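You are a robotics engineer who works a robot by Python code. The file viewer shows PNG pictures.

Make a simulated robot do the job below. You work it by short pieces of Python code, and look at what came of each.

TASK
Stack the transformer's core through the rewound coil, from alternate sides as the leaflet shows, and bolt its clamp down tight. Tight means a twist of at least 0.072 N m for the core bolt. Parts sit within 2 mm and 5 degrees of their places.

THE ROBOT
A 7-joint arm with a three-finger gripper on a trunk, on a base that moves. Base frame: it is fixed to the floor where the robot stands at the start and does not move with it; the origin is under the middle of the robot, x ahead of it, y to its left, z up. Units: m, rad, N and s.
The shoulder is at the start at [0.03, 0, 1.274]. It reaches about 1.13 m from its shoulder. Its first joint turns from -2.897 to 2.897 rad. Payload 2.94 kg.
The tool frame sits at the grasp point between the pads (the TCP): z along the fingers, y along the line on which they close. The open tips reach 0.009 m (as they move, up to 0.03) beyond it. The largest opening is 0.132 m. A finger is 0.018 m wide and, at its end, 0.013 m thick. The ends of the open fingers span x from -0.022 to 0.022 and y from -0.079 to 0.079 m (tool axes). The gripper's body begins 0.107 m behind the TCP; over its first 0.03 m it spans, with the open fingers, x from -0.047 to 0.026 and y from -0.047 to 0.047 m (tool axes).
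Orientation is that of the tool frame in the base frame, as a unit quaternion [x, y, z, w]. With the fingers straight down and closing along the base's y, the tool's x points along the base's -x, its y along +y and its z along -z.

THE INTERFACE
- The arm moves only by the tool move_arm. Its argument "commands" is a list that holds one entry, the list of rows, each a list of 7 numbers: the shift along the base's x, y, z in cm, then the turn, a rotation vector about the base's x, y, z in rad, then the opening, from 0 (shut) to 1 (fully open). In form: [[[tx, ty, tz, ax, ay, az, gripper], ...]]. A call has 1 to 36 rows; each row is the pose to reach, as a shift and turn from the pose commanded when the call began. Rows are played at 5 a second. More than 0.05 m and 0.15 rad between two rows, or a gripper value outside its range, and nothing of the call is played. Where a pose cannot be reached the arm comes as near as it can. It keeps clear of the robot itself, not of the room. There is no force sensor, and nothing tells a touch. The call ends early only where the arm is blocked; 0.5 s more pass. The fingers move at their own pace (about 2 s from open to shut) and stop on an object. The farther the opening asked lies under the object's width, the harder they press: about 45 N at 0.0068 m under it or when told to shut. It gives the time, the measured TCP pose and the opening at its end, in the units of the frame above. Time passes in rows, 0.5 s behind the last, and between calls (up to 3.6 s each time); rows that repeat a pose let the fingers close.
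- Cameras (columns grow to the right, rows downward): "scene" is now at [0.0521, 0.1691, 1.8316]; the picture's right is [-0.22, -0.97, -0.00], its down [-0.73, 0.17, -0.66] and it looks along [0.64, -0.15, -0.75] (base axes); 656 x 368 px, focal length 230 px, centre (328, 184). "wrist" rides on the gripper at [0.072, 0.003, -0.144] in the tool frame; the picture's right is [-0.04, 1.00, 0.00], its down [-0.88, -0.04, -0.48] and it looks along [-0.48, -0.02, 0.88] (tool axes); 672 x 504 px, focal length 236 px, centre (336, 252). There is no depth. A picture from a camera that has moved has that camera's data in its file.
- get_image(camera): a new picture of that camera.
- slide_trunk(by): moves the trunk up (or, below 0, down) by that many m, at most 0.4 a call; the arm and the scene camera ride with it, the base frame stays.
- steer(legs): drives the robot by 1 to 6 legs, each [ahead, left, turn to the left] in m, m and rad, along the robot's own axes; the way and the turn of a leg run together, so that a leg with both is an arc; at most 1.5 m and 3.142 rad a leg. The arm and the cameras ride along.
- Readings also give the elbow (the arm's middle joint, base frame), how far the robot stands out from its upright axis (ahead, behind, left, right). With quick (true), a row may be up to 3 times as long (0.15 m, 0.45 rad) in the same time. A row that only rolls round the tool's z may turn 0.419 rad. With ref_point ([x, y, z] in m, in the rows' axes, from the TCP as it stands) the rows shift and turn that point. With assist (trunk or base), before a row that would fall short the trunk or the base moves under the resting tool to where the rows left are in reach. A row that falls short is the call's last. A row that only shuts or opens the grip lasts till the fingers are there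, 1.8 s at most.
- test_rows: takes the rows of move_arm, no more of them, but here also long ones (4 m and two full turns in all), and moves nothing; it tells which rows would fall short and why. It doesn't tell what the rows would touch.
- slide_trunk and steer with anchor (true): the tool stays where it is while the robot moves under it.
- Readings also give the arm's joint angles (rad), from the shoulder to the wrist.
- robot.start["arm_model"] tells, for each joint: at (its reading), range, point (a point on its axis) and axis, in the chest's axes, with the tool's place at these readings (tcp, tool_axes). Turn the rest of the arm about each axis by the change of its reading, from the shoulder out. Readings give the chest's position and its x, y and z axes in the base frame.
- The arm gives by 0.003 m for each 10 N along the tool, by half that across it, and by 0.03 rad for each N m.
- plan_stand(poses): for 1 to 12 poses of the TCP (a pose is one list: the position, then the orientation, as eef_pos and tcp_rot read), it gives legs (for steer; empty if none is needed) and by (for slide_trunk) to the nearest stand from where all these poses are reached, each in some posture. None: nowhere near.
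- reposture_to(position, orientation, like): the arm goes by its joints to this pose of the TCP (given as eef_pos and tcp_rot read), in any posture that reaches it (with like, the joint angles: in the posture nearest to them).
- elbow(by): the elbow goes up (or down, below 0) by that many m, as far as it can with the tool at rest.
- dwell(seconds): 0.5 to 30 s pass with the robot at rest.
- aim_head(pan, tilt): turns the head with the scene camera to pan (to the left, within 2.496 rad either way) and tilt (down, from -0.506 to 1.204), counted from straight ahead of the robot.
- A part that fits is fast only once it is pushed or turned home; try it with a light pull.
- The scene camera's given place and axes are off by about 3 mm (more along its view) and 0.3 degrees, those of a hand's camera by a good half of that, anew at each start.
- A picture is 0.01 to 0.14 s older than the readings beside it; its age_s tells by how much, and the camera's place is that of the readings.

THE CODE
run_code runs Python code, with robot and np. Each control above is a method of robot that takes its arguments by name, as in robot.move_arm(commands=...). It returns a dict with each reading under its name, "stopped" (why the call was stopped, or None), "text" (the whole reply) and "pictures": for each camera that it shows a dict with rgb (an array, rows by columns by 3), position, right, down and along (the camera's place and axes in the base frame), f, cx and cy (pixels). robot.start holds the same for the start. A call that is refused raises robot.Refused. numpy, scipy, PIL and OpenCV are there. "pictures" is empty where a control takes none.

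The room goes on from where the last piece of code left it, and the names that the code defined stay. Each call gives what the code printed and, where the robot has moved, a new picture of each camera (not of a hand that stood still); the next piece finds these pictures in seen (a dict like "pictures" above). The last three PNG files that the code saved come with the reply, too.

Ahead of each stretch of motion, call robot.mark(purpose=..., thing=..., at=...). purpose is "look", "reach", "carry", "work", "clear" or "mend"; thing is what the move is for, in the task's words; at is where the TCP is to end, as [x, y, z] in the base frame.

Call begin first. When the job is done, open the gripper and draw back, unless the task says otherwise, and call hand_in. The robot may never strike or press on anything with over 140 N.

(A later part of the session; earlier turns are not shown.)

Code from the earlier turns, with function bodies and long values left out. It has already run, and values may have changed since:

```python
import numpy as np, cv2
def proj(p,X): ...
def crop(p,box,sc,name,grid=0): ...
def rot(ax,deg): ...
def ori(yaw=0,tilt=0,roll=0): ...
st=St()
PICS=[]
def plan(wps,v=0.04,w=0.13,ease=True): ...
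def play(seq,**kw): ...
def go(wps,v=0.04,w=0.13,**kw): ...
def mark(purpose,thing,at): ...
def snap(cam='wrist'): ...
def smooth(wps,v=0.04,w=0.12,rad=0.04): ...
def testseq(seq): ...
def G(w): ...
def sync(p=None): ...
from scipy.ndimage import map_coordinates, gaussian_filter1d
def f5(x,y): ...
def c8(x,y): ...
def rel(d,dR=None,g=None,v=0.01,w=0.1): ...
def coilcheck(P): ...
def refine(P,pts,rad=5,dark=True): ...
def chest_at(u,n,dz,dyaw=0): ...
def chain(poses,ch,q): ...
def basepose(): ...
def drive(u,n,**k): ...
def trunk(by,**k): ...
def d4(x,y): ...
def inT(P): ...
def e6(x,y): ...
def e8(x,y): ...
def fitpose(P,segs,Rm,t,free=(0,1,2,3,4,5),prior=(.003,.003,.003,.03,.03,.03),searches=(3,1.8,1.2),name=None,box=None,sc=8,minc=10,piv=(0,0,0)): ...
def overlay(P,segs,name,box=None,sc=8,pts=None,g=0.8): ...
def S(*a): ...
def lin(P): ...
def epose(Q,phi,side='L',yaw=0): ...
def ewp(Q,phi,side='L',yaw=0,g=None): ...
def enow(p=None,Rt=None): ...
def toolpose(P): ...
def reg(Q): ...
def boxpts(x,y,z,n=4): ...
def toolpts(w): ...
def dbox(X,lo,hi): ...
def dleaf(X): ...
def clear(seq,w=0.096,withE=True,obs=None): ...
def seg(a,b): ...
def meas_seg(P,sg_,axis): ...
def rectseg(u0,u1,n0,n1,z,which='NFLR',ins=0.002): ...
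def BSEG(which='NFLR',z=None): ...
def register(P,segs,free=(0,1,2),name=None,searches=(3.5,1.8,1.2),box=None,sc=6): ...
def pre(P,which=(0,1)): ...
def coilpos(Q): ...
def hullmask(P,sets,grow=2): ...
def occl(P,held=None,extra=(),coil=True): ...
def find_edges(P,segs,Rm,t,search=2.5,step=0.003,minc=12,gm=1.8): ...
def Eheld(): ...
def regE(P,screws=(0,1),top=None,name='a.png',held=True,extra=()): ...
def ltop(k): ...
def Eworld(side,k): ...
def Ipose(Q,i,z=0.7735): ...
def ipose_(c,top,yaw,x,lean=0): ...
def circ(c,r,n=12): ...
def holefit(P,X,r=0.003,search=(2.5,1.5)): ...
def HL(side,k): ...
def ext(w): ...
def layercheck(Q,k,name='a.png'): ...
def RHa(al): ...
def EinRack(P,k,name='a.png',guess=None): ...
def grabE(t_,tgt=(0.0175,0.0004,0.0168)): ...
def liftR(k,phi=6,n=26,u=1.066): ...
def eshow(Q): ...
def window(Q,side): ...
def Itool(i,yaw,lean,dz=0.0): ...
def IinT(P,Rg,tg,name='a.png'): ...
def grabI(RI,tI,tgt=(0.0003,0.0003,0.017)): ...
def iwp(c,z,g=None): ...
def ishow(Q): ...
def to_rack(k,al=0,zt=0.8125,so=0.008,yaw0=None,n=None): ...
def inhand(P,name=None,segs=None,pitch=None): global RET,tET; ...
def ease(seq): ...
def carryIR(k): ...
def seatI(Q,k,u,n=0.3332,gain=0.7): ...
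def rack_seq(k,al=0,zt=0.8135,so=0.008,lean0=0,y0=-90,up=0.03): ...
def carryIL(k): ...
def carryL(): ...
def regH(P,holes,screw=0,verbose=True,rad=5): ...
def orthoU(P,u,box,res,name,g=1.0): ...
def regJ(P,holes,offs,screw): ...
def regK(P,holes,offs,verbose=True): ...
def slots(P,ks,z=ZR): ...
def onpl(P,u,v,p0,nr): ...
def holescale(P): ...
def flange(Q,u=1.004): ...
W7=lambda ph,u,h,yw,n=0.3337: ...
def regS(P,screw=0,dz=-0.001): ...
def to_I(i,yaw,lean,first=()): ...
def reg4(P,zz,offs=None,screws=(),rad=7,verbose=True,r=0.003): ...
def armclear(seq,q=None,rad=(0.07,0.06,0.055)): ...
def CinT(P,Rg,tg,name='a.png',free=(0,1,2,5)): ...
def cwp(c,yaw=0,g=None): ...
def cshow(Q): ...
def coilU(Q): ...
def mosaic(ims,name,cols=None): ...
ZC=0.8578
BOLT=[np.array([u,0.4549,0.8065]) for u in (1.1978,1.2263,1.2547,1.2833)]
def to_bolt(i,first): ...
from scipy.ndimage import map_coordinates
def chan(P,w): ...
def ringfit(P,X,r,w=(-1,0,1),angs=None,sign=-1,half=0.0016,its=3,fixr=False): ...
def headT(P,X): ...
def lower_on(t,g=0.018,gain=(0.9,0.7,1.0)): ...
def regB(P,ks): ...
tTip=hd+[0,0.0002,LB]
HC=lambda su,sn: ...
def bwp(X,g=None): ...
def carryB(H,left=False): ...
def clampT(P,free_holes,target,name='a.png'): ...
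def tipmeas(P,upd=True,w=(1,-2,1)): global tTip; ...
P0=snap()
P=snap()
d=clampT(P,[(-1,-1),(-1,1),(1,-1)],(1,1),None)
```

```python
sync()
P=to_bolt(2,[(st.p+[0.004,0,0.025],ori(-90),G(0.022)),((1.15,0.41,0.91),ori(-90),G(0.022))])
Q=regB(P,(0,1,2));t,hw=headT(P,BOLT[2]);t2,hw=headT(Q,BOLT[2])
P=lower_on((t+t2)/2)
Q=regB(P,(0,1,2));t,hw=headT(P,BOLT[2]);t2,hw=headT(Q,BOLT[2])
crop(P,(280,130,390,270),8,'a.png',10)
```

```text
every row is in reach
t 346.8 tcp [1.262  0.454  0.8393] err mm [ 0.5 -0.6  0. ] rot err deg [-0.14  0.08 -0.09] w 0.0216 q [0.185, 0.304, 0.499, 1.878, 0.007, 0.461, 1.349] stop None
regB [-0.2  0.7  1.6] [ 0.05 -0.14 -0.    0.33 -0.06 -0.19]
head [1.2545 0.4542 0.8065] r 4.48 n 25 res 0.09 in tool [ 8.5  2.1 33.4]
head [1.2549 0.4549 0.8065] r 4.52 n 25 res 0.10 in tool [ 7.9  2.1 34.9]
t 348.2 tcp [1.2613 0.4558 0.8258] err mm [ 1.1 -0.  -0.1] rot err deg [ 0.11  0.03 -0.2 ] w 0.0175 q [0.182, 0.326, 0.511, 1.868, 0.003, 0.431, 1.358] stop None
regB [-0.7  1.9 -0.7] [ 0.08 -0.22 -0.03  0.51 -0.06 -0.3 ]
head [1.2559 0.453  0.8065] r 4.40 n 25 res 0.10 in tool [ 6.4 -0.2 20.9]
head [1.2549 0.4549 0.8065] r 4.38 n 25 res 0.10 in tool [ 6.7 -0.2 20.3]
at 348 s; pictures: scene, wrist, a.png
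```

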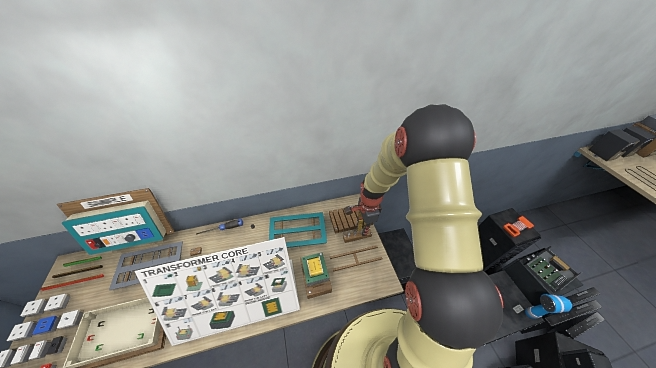

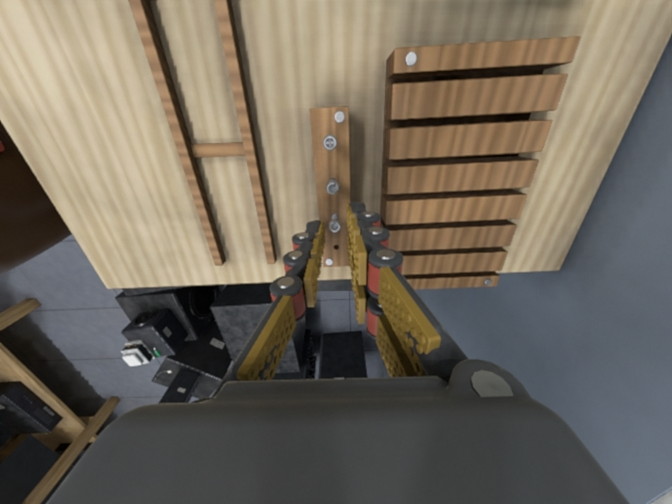

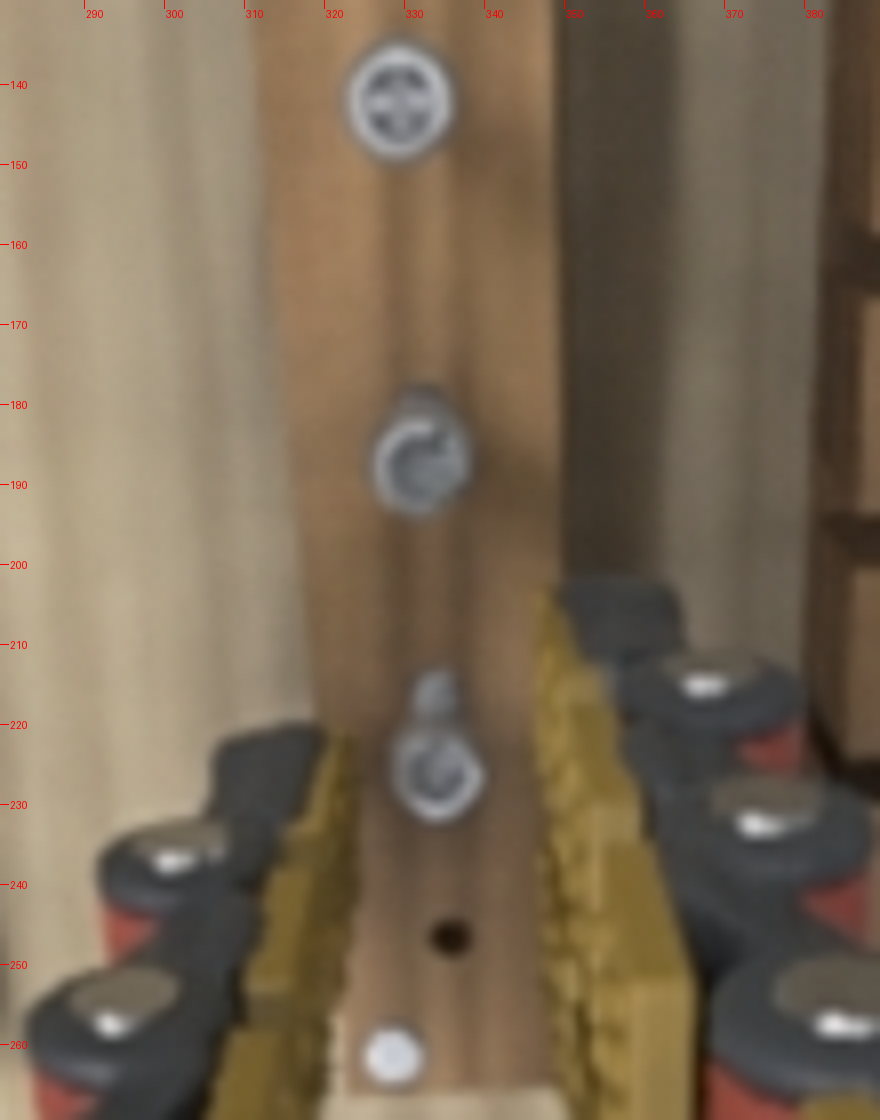

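```python
def take_bolt(H,left=False,dy=0.0):
    go([(None,None,G(0.004))]);Pg=snap()
    assert st.r['width']>0.0075
    sync();mark("carry","core bolt",bwp(H+[0,0,-0.018])[0])
    seq=plan([(st.p+[0,0,0.012],None,None),(st.p+[0,0,0.03],None,None)],v=0.016);keep=st.p;st.p=seq[-1][0]
    w=[(st.p+[-0.008,-0.003,0.04],ori(-90),st.g),bwp((1.12,H[1]+0.03,0.89))]
    w+=[bwp(H+[0.03,0.004,0.034]),bwp(H+[0,0.002,0.028]),bwp(H+[0,0.002,0.005])] if left else [bwp(H+[0.004,0.003,0.022]),bwp(H+[0,0.002,0.005])]
    seq+=ease(smooth(w,v=0.028,rad=0.010));st.p=keep
    assert testseq(seq);play(seq);return snap()
H=HC(1,-1)
P=take_bolt(H)
tTip=np.array([0.0066,0.0001,0.0637]);tipmeas(P)
d=clampT(P,[(-1,-1),(-1,1)],(1,-1),'b.png');crop(P,(310,185,360,235),16,'a.png',5)
```

```text
t 349.9 tcp [1.2614 0.4555 0.8265] err mm [ 1.2 -0.4  0.6] rot err deg [ 0.   0.  -0.2] w 0.009 q [0.182, 0.326, 0.511, 1.868, 0.002, 0.433, 1.358] stop None
every row is in reach
t 354.3 tcp [1.0636 0.2946 0.9264] err mm [-1.4 -0.6  0.1] rot err deg [-0.17  0.19  0.27] w 0.009 q [-0.326, -0.134, 0.497, 2.279, 0.012, 0.497, 1.85] stop None
sides [[-2.2, 2.6], [-2.2, 2.4], [-2.2, 2.5]] mid 0.18 end 3.60
fit n 135 rms 0.16 med 0.10 d mm [ 0.1  -0.5   1.25] deg [0.  0.  0.5]
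hole [1.0587 0.293  0.8591] tip [1.0584 0.2921 0.8645] hole-tip mm [ 0.4  0.8 -5.4]
at 354 s; pictures: scene, wrist, b.png, a.png
```

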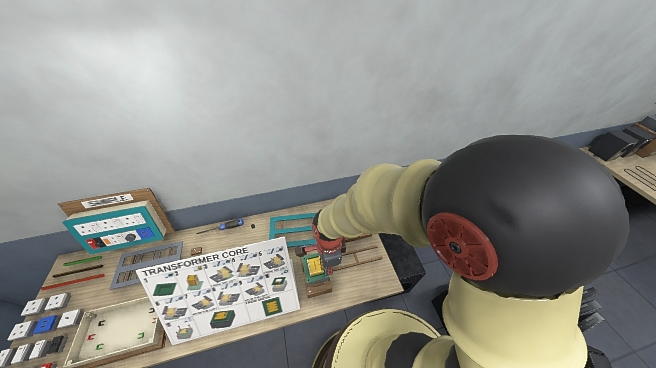

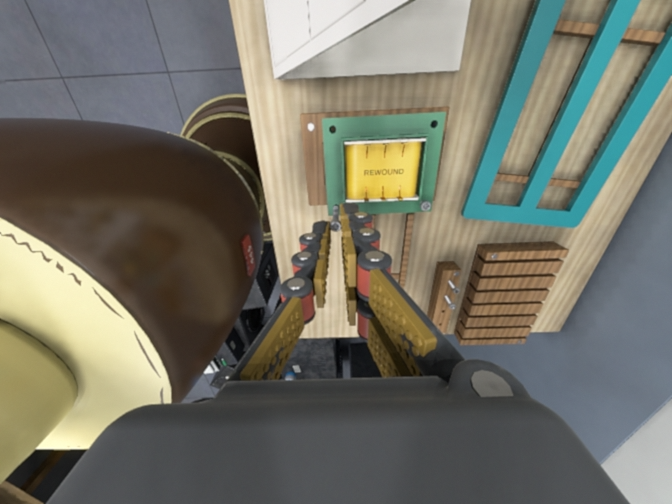

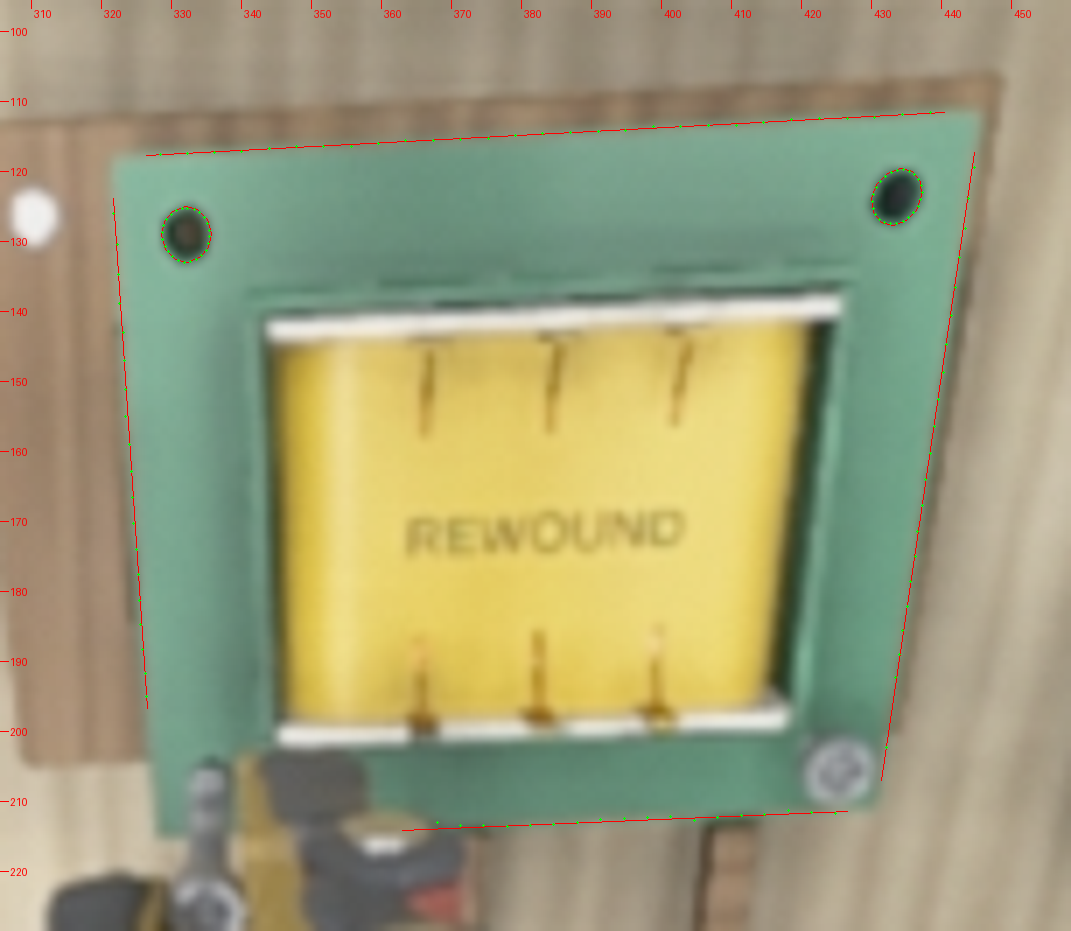

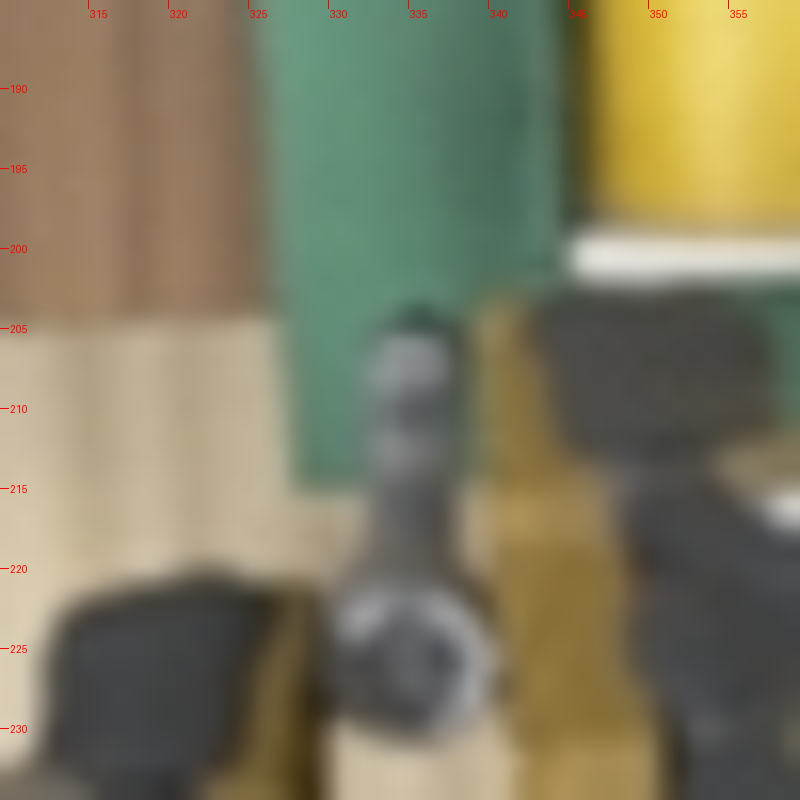

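```python
tTip=np.array([0.0072,0.0003,0.0637])
def feed(dxy,dz,holes,tgt):
    P0=PICS[-1]
    go([(st.p+[dxy[0],dxy[1],-0.002],None,None),(st.p+[dxy[0],dxy[1],dz-0.006],None,None)],v=0.0035)
    P=snap();d=clampT(P,holes,tgt,None)
    mosaic([crop(P0,(315,190,355,240),14,'a.png',5),crop(P,(315,190,355,240),14,'a.png',5)],'a.png');return d
d=feed((0.0007,0.0005),d[2],[(-1,-1),(-1,1)],(1,-1))
```

```text
t 355.4 tcp [1.0646 0.296  0.9143] err mm [-1.1  0.3 -0.6] rot err deg [-0.28  0.16  0.27] w 0.009 q [-0.323, -0.112, 0.517, 2.272, 0.012, 0.464, 1.847] stop None
fit n 127 rms 0.33 med 0.08 d mm [ 0.44  0.16 -0.17] deg [0.   0.   0.48]
hole [1.0591 0.2936 0.8576] tip [1.059  0.2941 0.8508] hole-tip mm [ 0.  -0.4  6.8]
at 355 s; pictures: scene, wrist, a.png
```

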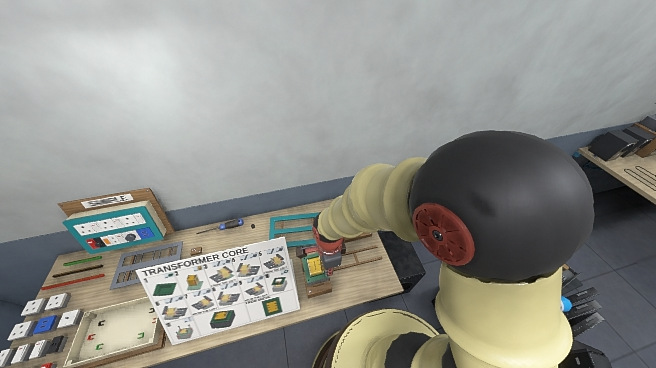

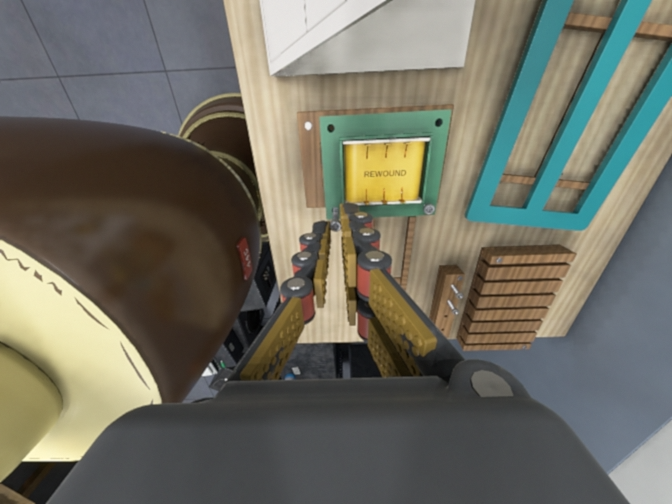

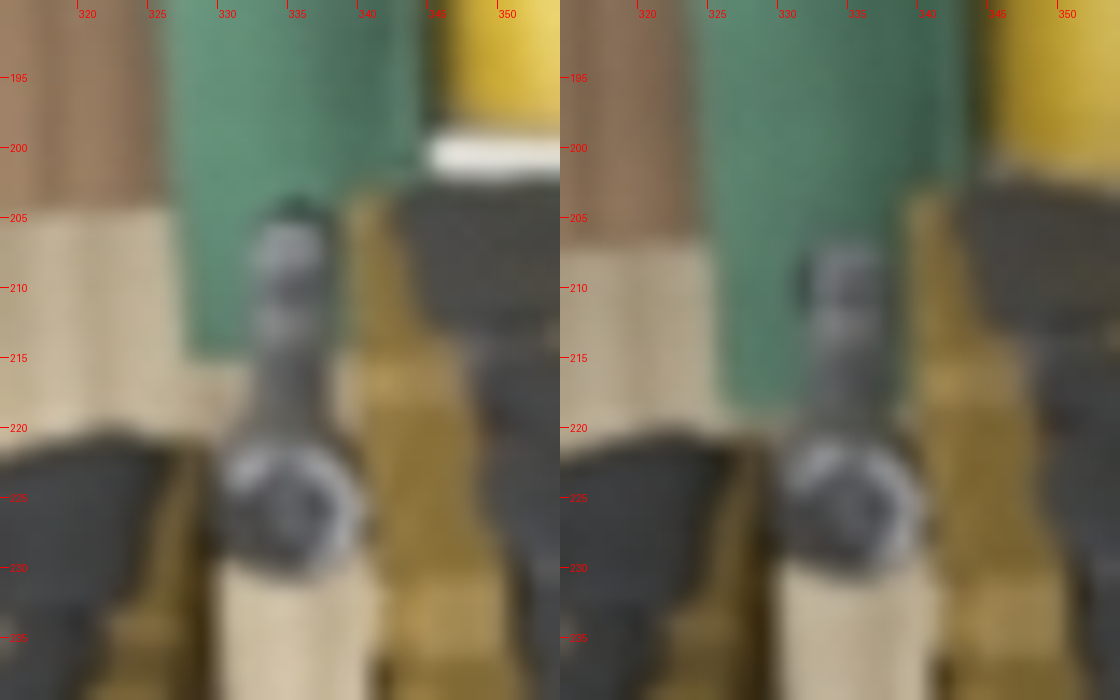

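```python
def dropB(d,holes,tgt):
    dz=-(0.0178-d[2])
    go([(st.p+[d[0]*0.7,d[1]*0.8,dz],None,None)],v=0.004)
    P0=snap();d=clampT(P0,holes,tgt,None)
    mark("clear","core bolt",st.p+[0.01,0,0.03])
    go([(None,None,G(0.015))])
    P=snap();d=clampT(P,holes,tgt,None)
    mosaic([crop(P0,(315,195,355,245),14,'a.png',5),crop(P,(315,195,355,245),14,'a.png',5)],'a.png')
    hw=toolpose(P)[0]+toolpose(P)[1]@tTip+d
    for h in (0.0045,0.008,0.012): print(h,proj(P,hw+[0,0,h]).round(1))
dropB(d+[-0.0003,0,0],[(-1,-1),(-1,1)],(1,-1))
```

```text
t 356.3 tcp [1.0645 0.2963 0.9016] err mm [-0.9  0.9 -2.3] rot err deg [-0.28  0.16  0.27] w 0.009 q [-0.321, -0.093, 0.534, 2.267, 0.012, 0.435, 1.845] stop None
fit n 138 rms 0.21 med 0.10 d mm [ 0.22 -0.11  1.2 ] deg [0.   0.   0.57]
hole [1.0589 0.2934 0.859 ] tip [1.0593 0.2938 0.8409] hole-tip mm [-0.4 -0.4 18.1]
t 357.1 tcp [1.0642 0.296  0.9016] err mm [-1.2  0.6 -2.3] rot err deg [-0.14  0.08  0.27] w 0.0142 q [-0.326, -0.094, 0.536, 2.269, 0.005, 0.431, 1.855] stop None
fit n 139 rms 0.19 med 0.10 d mm [-1.94  0.11  1.82] deg [0.   0.   0.56]
hole [1.0567 0.2936 0.8596] tip [1.057  0.2941 0.8414] hole-tip mm [-0.3 -0.4 18.2]
0.0045 [334.5 216.1]
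0.008 [334.5 217.6]
0.012 [334.4 219.4]
at 357 s; pictures: scene, wrist, a.png
```

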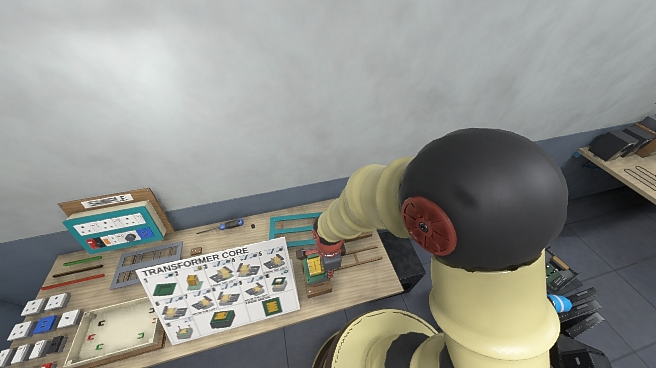

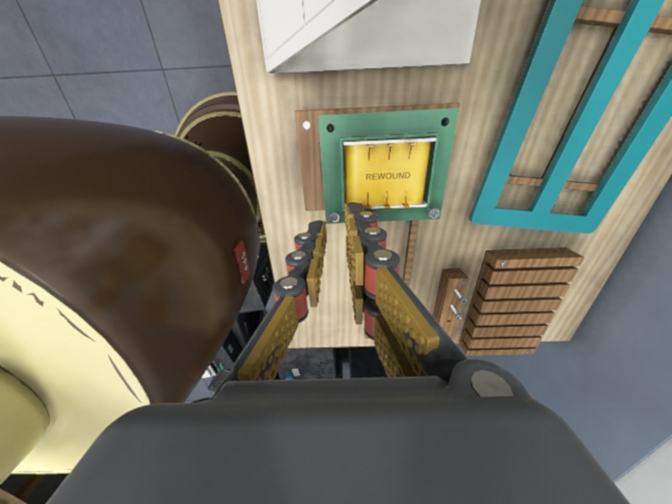

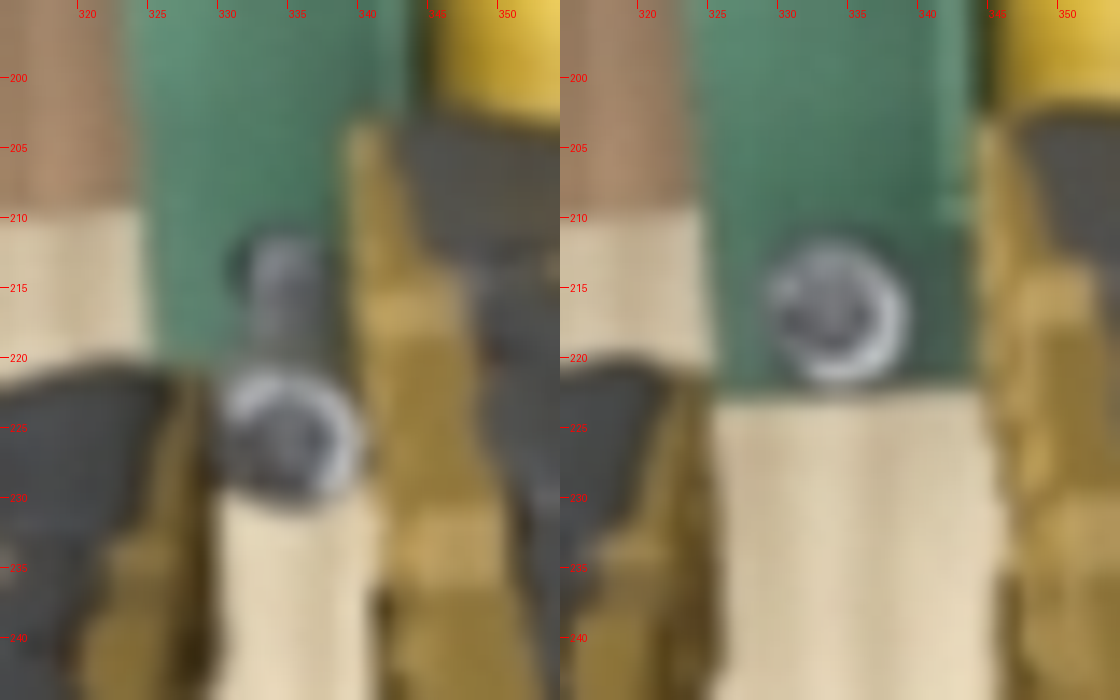

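```python
sync()
P=to_bolt(1,[(st.p+[0.004,0,0.02],ori(-90),G(0.022)),((1.14,0.38,0.915),ori(-90),G(0.022))])
Q=regB(P,(0,1));t,hw=headT(P,BOLT[1]);t2,hw=headT(Q,BOLT[1])
P=lower_on(t)
Q=regB(P,(0,1));t,hw=headT(P,BOLT[1]);t2,hw=headT(Q,BOLT[1])
crop(P,(280,130,390,270),8,'a.png',10)
```

```text
every row is in reach
t 360.0 tcp [1.2336 0.4525 0.8424] err mm [ 0.5 -2.1  3.1] rot err deg [-0.03  0.11 -0.09] w 0.0217 q [0.127, 0.272, 0.532, 1.876, 0.007, 0.459, 1.41] stop None
regB [-0.1  1.3 -0.7] [ 0.01 -0.   -0.01  0.  ]
head [1.2266 0.4536 0.8065] r 4.46 n 25 res 0.06 in tool [ 8.3  1.9 36.4]
head [1.2263 0.4549 0.8065] r 4.45 n 25 res 0.06 in tool [ 8.5  1.9 35.7]
t 361.1 tcp [1.2324 0.4547 0.8262] err mm [ 0.7 -1.   2.5] rot err deg [ 0.28 -0.16 -0.31] w 0.0175 q [0.124, 0.295, 0.548, 1.866, 0.002, 0.422, 1.417] stop None
regB [-1.3  0.2 -1.8] [-0.13  0.01  0.14 -0.01]
head [1.2284 0.4546 0.8065] r 4.44 n 25 res 0.11 in tool [ 7.1  0.9 20.7]
head [1.2263 0.4548 0.8065] r 4.40 n 25 res 0.10 in tool [ 7.8  0.9 18.9]
at 361 s; pictures: scene, wrist, a.png
```

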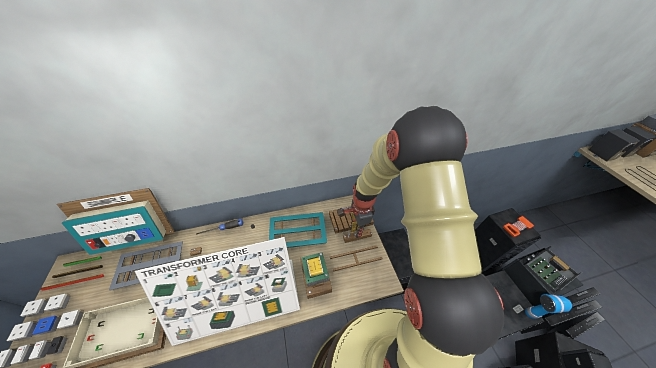

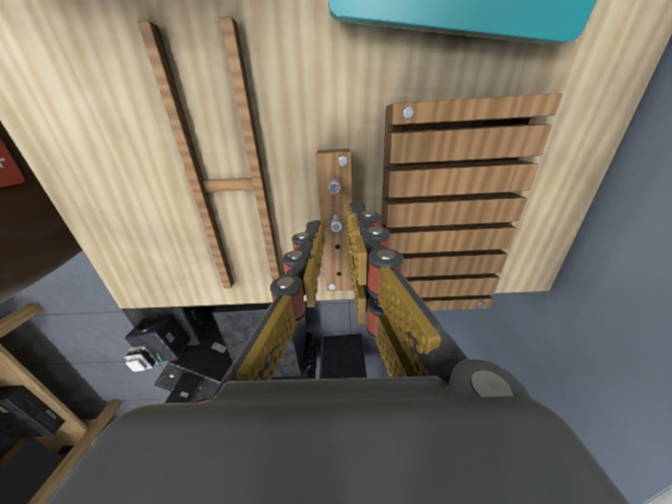

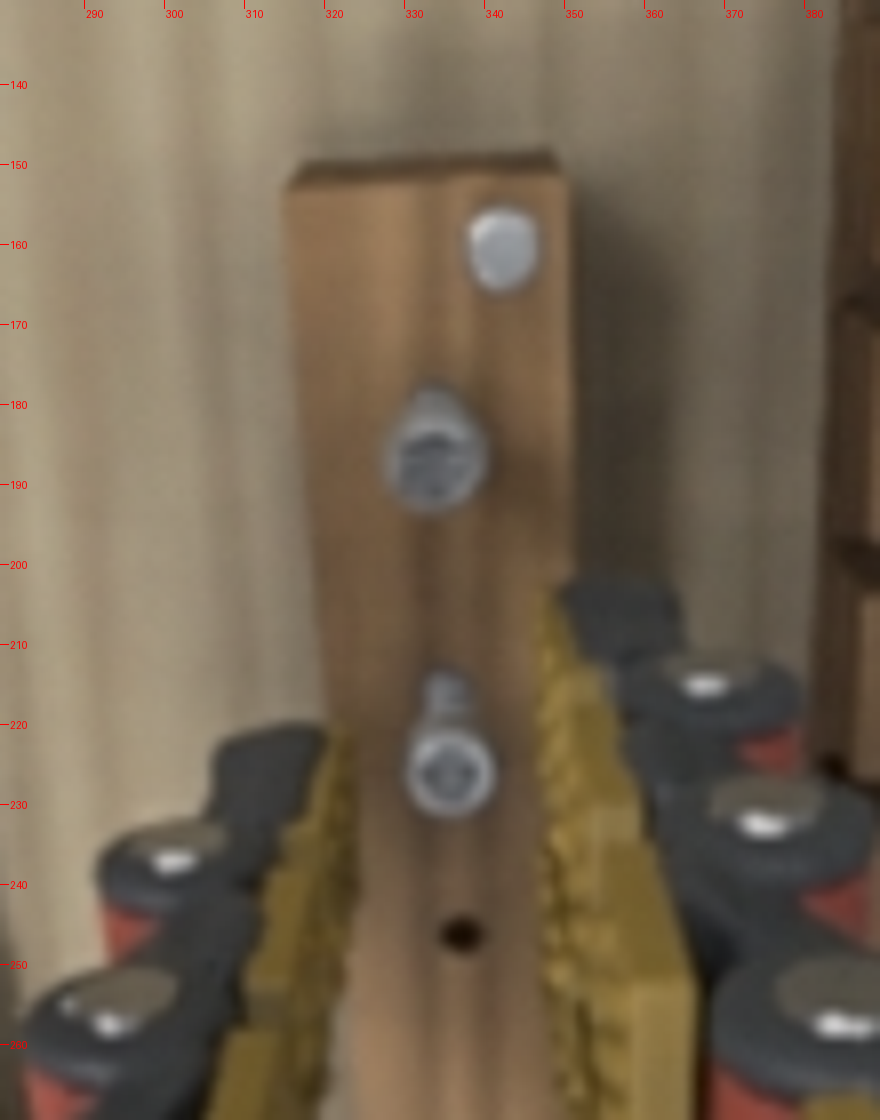

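```python
YB=-70
def bwp(X,g=None,yaw=None):
    Rt=ori(YB if yaw is None else yaw);return (np.array(X,float)-Rt@tTip,Rt,st.g if g is None else g)
H=HC(-1,1);tTip=np.array([0.0072,0.0003,0.0637])
clear([bwp(H+[0,0,z_]) for z_ in (0.02,0.005,-0.018)],0.015,False)
go([(st.p+st.R@np.array([0.0003,0.0004,0]),None,G(0.012))])
P=take_bolt(H,True)
tipmeas(P)
crop(P,(200,100,420,260),5,'b.png',10);crop(P,(310,185,360,235),16,'a.png',5)
```

```text
{'single-coil': np.float64(-5.0), 'pair-coil': np.float64(18.7), 'palm-leaf': np.float64(21.8), 'cam-leaf': np.float64(20.4)}
t 363.1 tcp [1.2324 0.4547 0.8263] err mm [ 1.  -1.4  2.6] rot err deg [ 0.05  0.25 -0.31] w 0.012 q [0.126, 0.298, 0.546, 1.862, 0.017, 0.428, 1.403] stop None
t 364.4 tcp [1.2323 0.4545 0.8268] err mm [ 0.9 -1.6  3.1] rot err deg [-0.03  0.11 -0.31] w 0.0087 q [0.124, 0.298, 0.546, 1.862, 0.012, 0.431, 1.407] stop None
every row is in reach
t 368.7 tcp [0.9997 0.3787 0.9252] err mm [-1.5  1.3 -1.3] rot err deg [ 0.26 -0.    0.27] w 0.0087 q [-0.415, 0.045, 0.496, 2.028, -0.002, 0.565, 1.602] stop None
sides [[-1.8, 2.9], [-1.7, 2.5], [-2.0, 2.8]] mid 0.47 end 5.40
at 369 s; pictures: scene, wrist, b.png, a.png
```

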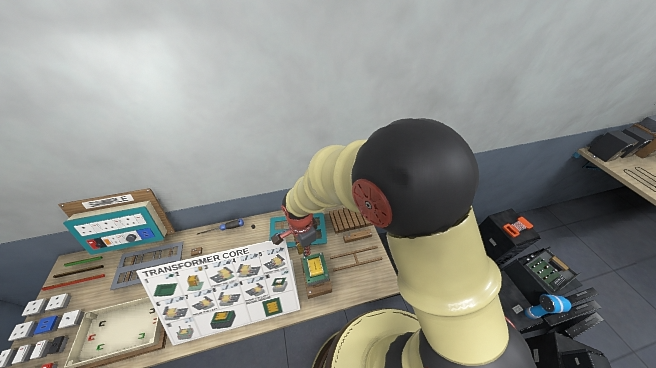

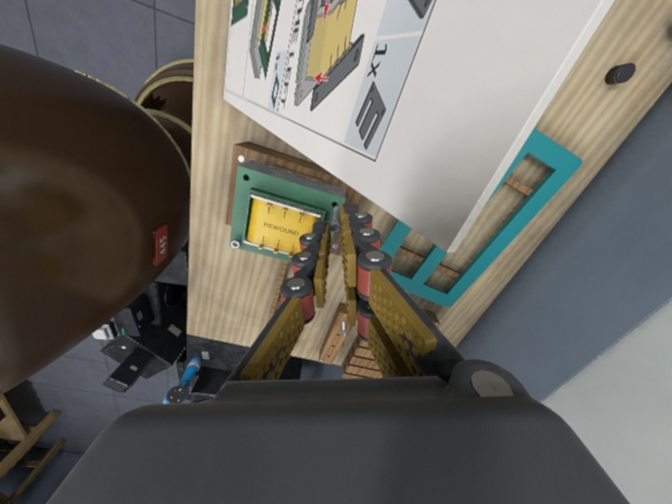

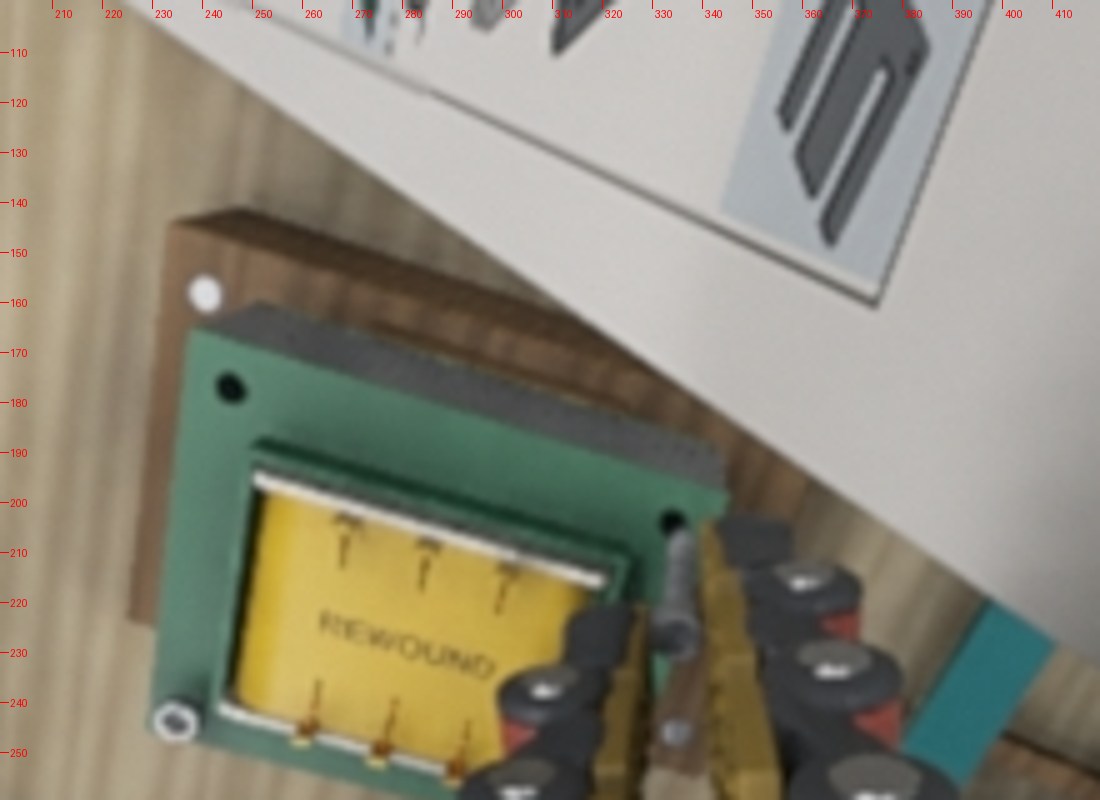

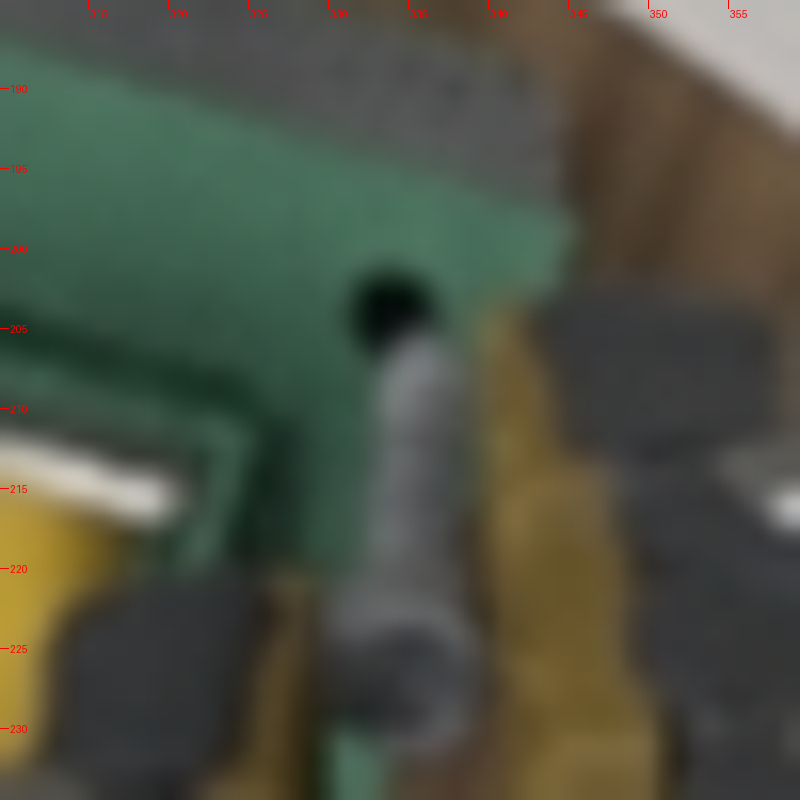

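```python
tTip=np.array([0.0072,0.0008,0.0637])
def clampL(P,free_holes,target,name=None):
    su0,sn0=target
    segs=sum([circ(np.array([su*.032,sn*.04,0]),.0028) for su,sn in free_holes],[])
    segs+=[S(-40,-44,0,-40,44 if sn0>0 else 20,0)]
    segs+=[S(-36,-48,0,26,-48,0),S(40,-30,0,40,0,0)] if sn0>0 else [S(-39,-48,0,-33,-48,0),S(40,-20,0,40,30,0),S(-30,48,0,24,48,0)]
    Rw,cw=fitpose(P,segs,rot('z',0.5),np.array([1.0263,0.3332,ZC]),free=(0,1,2,5),searches=(3,1.8,1.2),minc=4,name=name,sc=7)
    Hh=cw+Rw@np.array([su0*.032,sn0*.04,0]);p,Rt=toolpose(P);tip=p+Rt@tTip
    print('hole',Hh,'tip',tip,'hole-tip mm',((Hh-tip)*1000).round(1),proj(P,Hh).round(1));return Hh-tip
d=clampL(P,[(-1,-1)],(-1,1),'b.png')
play(ease(plan([(st.p+[d[0]*0.85,d[1]*0.7,d[2]+0.004],None,None)],v=0.004)))
P=snap();d=clampL(P,[(-1,-1)],(-1,1));crop(P,(310,185,360,235),16,'a.png',5)
```

```text
fit n 83 rms 0.11 med 0.10 d mm [ 0.33 -0.39  0.18] deg [0.   0.   0.07]
hole [0.9942 0.3725 0.858 ] tip [0.9957 0.3747 0.8629] hole-tip mm [-1.4 -2.2 -4.9] [333.9 204. ]
t 369.4 tcp [0.9986 0.3761 0.9241] err mm [-1.3  0.3 -1.5] rot err deg [ 0.26 -0.    0.27] w 0.0087 q [-0.417, 0.044, 0.497, 2.03, -0.003, 0.564, 1.604] stop None
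fit n 83 rms 0.10 med 0.09 d mm [-0.55  0.72 -0.17] deg [0.   0.   0.06]
hole [0.9934 0.3736 0.8576] tip [0.9944 0.3744 0.8618] hole-tip mm [-1.1 -0.8 -4.2] [335.2 205. ]
at 369 s; pictures: scene, wrist, b.png, a.png
```

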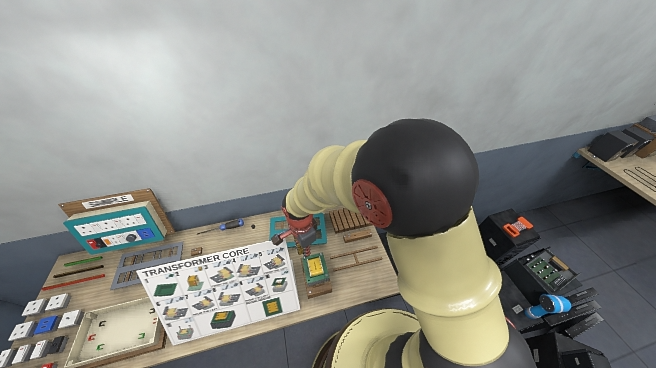

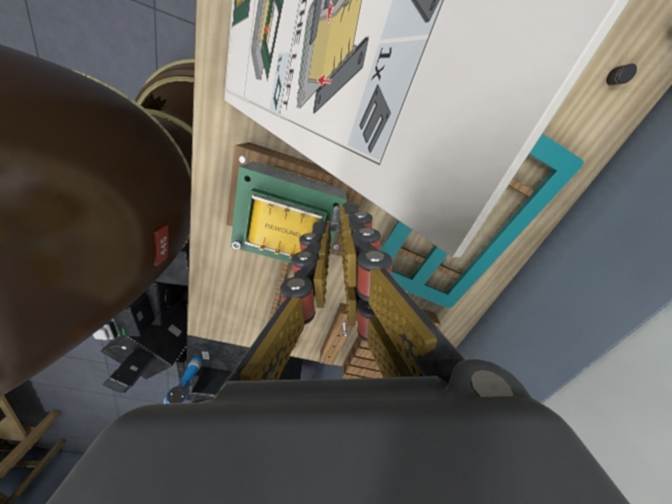

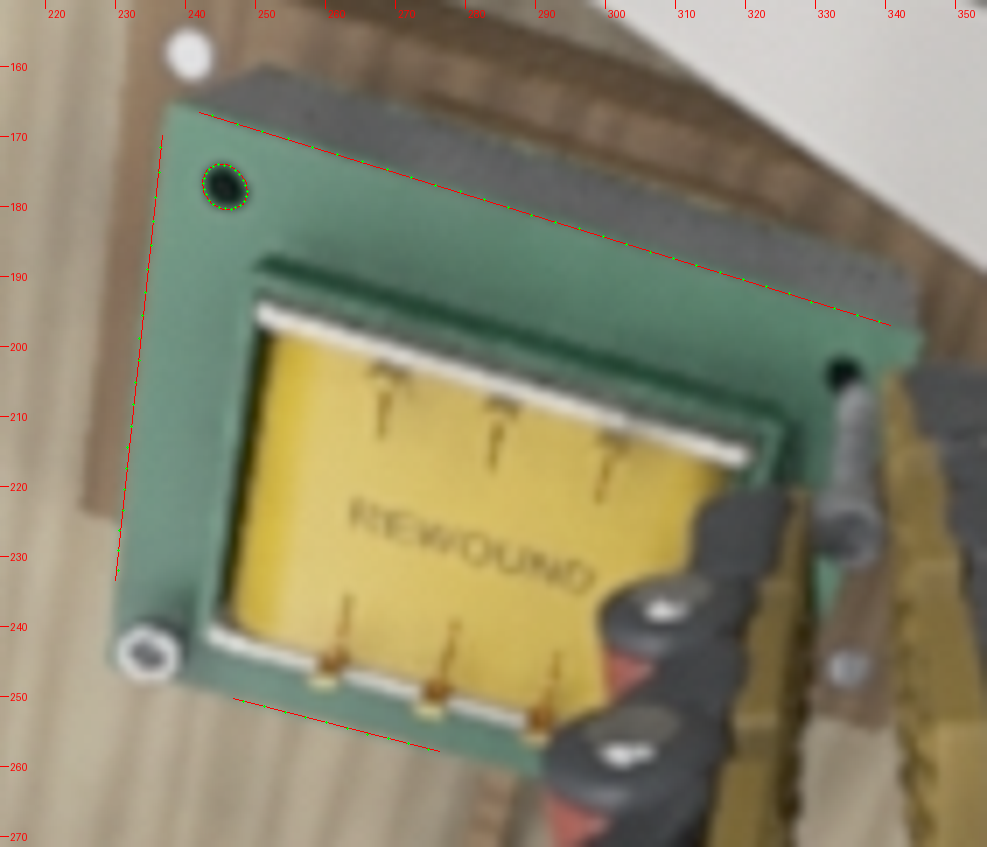

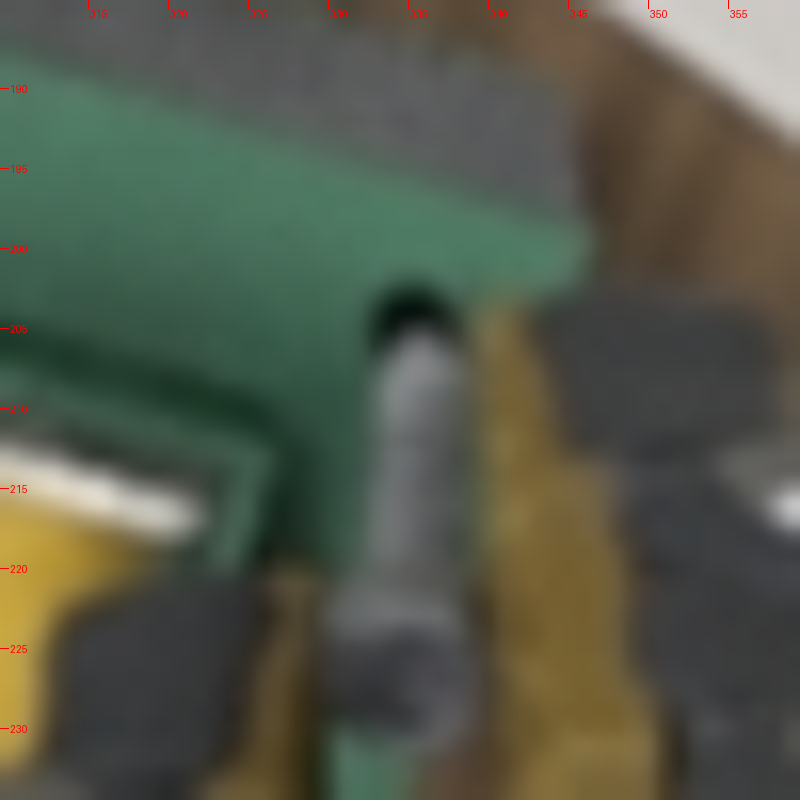

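```python
clampT0=clampT;clampT=lambda P,h,t,name=None: clampL(P,h,t,name)
d=feed((-0.0008,-0.0005),d[2],[(-1,-1)],(-1,1))
```

```text
t 370.5 tcp [0.9976 0.3753 0.9127] err mm [-1.5 -0.1 -2.7] rot err deg [ 0.15 -0.05  0.27] w 0.0087 q [-0.421, 0.061, 0.51, 2.026, -0.002, 0.539, 1.607] stop None
fit n 82 rms 0.13 med 0.09 d mm [ 0.47  0.03 -0.86] deg [0. 0. 0.]
hole [0.9944 0.373  0.8569] tip [0.9938 0.3734 0.8506] hole-tip mm [ 0.6 -0.4  6.4] [335.  210.6]
at 371 s; pictures: scene, wrist, a.png
```

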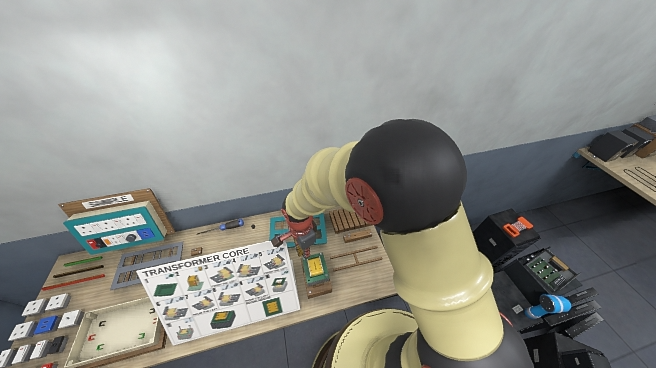

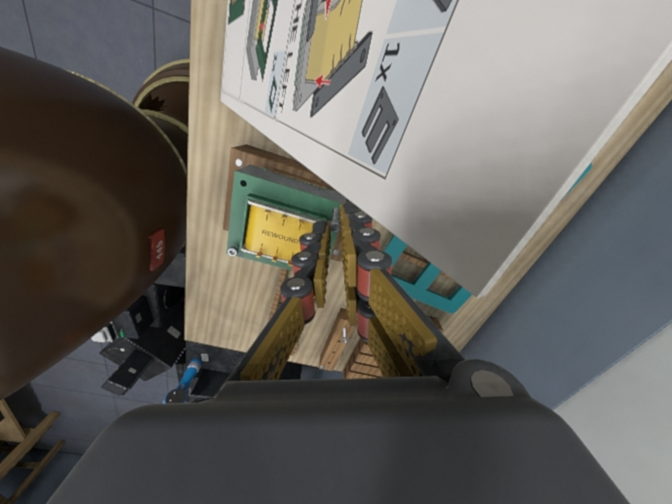

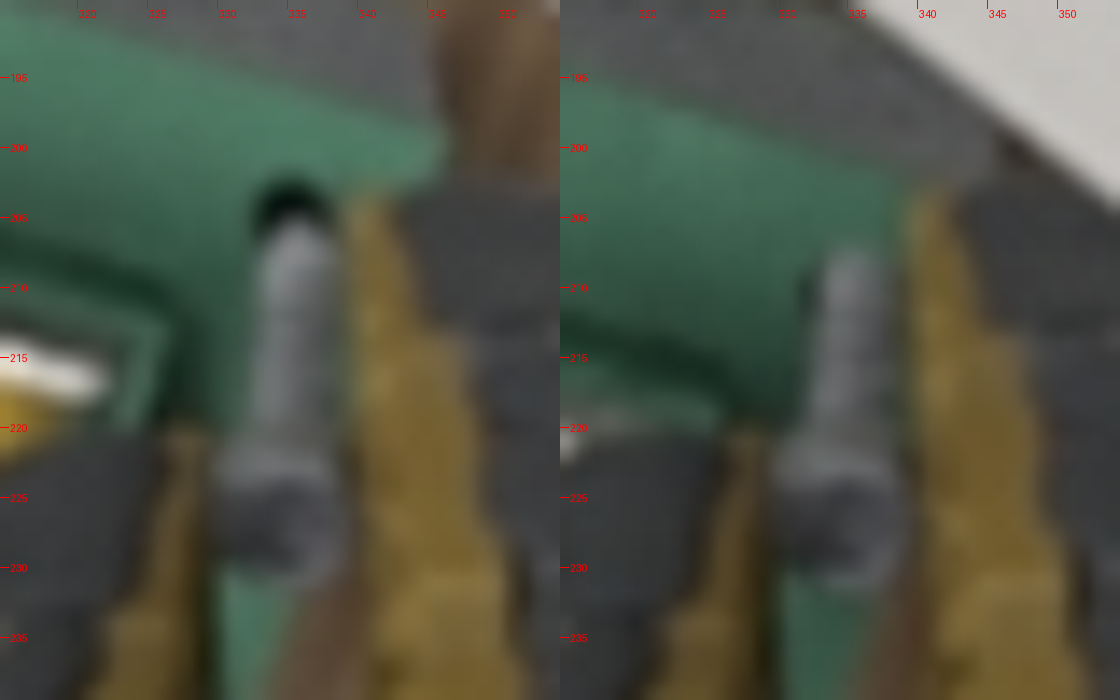

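```python
dropB(d+[0.0003,0.0002,0.0008],[(-1,-1)],(-1,1))
```

```text
t 371.4 tcp [0.9987 0.3758 0.9044] err mm [-1.1  0.6 -0.4] rot err deg [ 0.15 -0.05  0.27] w 0.0087 q [-0.421, 0.073, 0.522, 2.023, -0.002, 0.517, 1.607] stop None
fit n 83 rms 0.17 med 0.10 d mm [-0.03  1.14  0.51] deg [ 0.    0.   -0.09]
hole [0.994  0.3741 0.8583] tip [0.9941 0.3744 0.842 ] hole-tip mm [-0.1 -0.3 16.3] [335.4 213.7]
t 372.2 tcp [1.0005 0.3756 0.9037] err mm [ 0.7  0.4 -1.1] rot err deg [ 0.15 -0.05  0.27] w 0.0147 q [-0.419, 0.075, 0.522, 2.023, -0.003, 0.517, 1.607] stop None
fit n 83 rms 0.13 med 0.09 d mm [-0.53  0.16 -0.35] deg [ 0.    0.   -0.07]
hole [0.9935 0.3731 0.8575] tip [0.9944 0.3729 0.8405] hole-tip mm [-0.9  0.3 17. ] [336.3 213.2]
0.0045 [336.4 215.1]
0.008 [336.4 216.5]
0.012 [336.4 218.3]
at 372 s; pictures: scene, wrist, a.png
```

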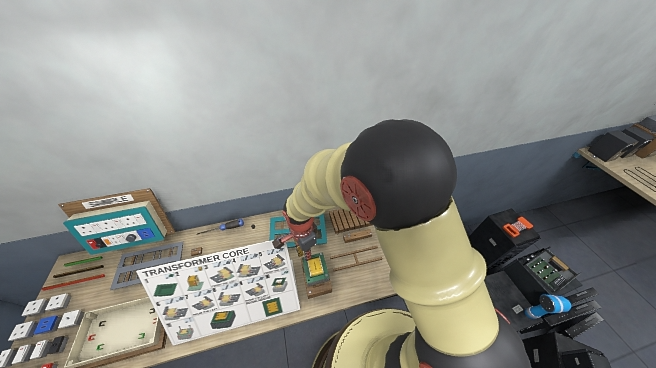

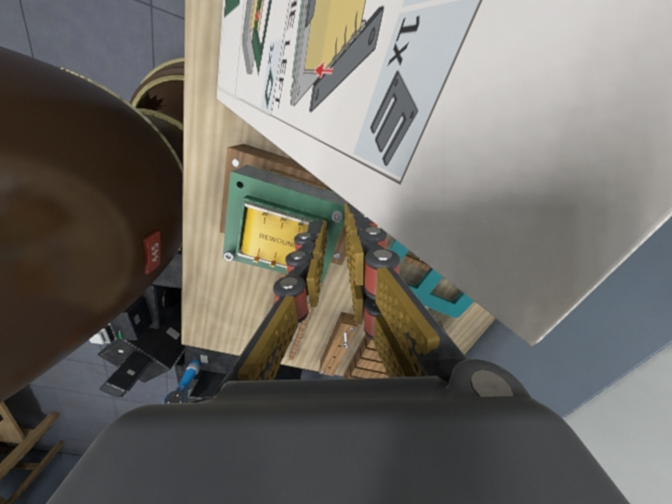

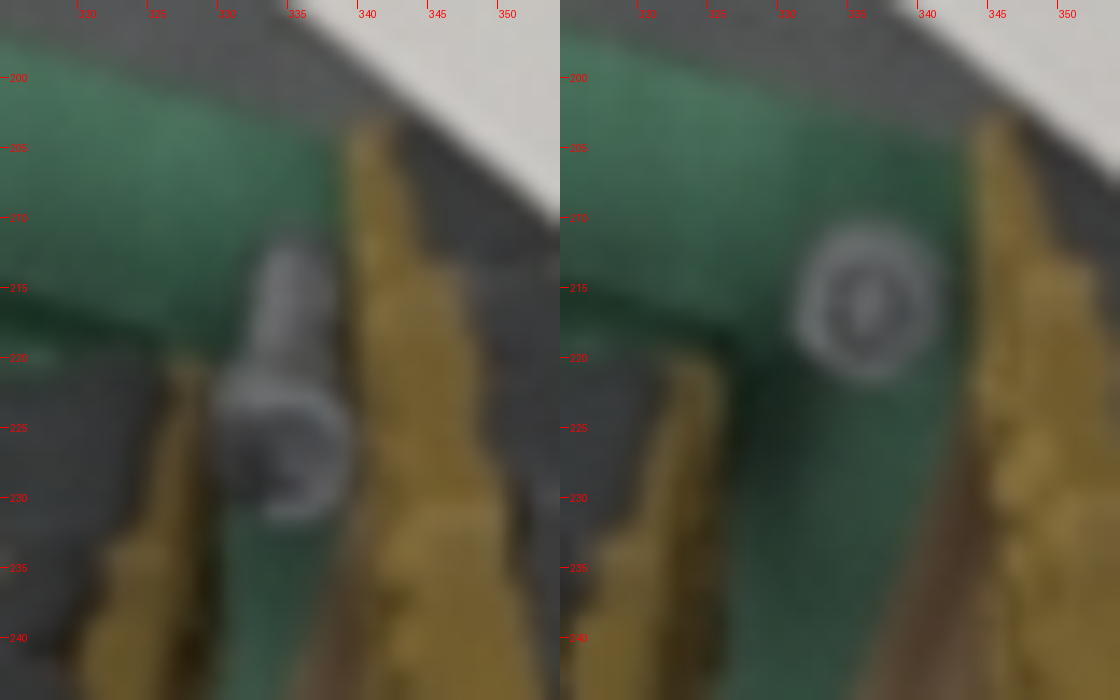

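```python
sync()
P=to_bolt(0,[(st.p+[0.004,0,0.022],st.R,G(0.022)),((1.09,0.41,0.925),ori(-85),G(0.022))])
t,hw=headT(P,BOLT[0])
P=lower_on(t)
t,hw=headT(P,BOLT[0])
crop(P,(280,130,390,270),8,'a.png',10)
```

```text
every row is in reach
t 375.0 tcp [1.204  0.4547 0.8389] err mm [-0.6  0.1 -0.4] rot err deg [0.11 0.03 0.05] w 0.0217 q [0.065, 0.26, 0.565, 1.862, 0.003, 0.447, 1.47] stop None
head [1.1988 0.4542 0.8065] r 4.41 n 25 res 0.09 in tool [ 6.8 -0.1 33.8]
t 376.2 tcp [1.2043 0.4542 0.8281] err mm [-0.3 -0.2  1.8] rot err deg [ 0.03 -0.11  0.05] w 0.0175 q [0.065, 0.281, 0.578, 1.855, 0.0, 0.422, 1.473] stop None
head [1.2001 0.4545 0.8065] r 4.46 n 25 res 0.09 in tool [ 6.4  1.4 22.1]
at 376 s; pictures: scene, wrist, a.png
```

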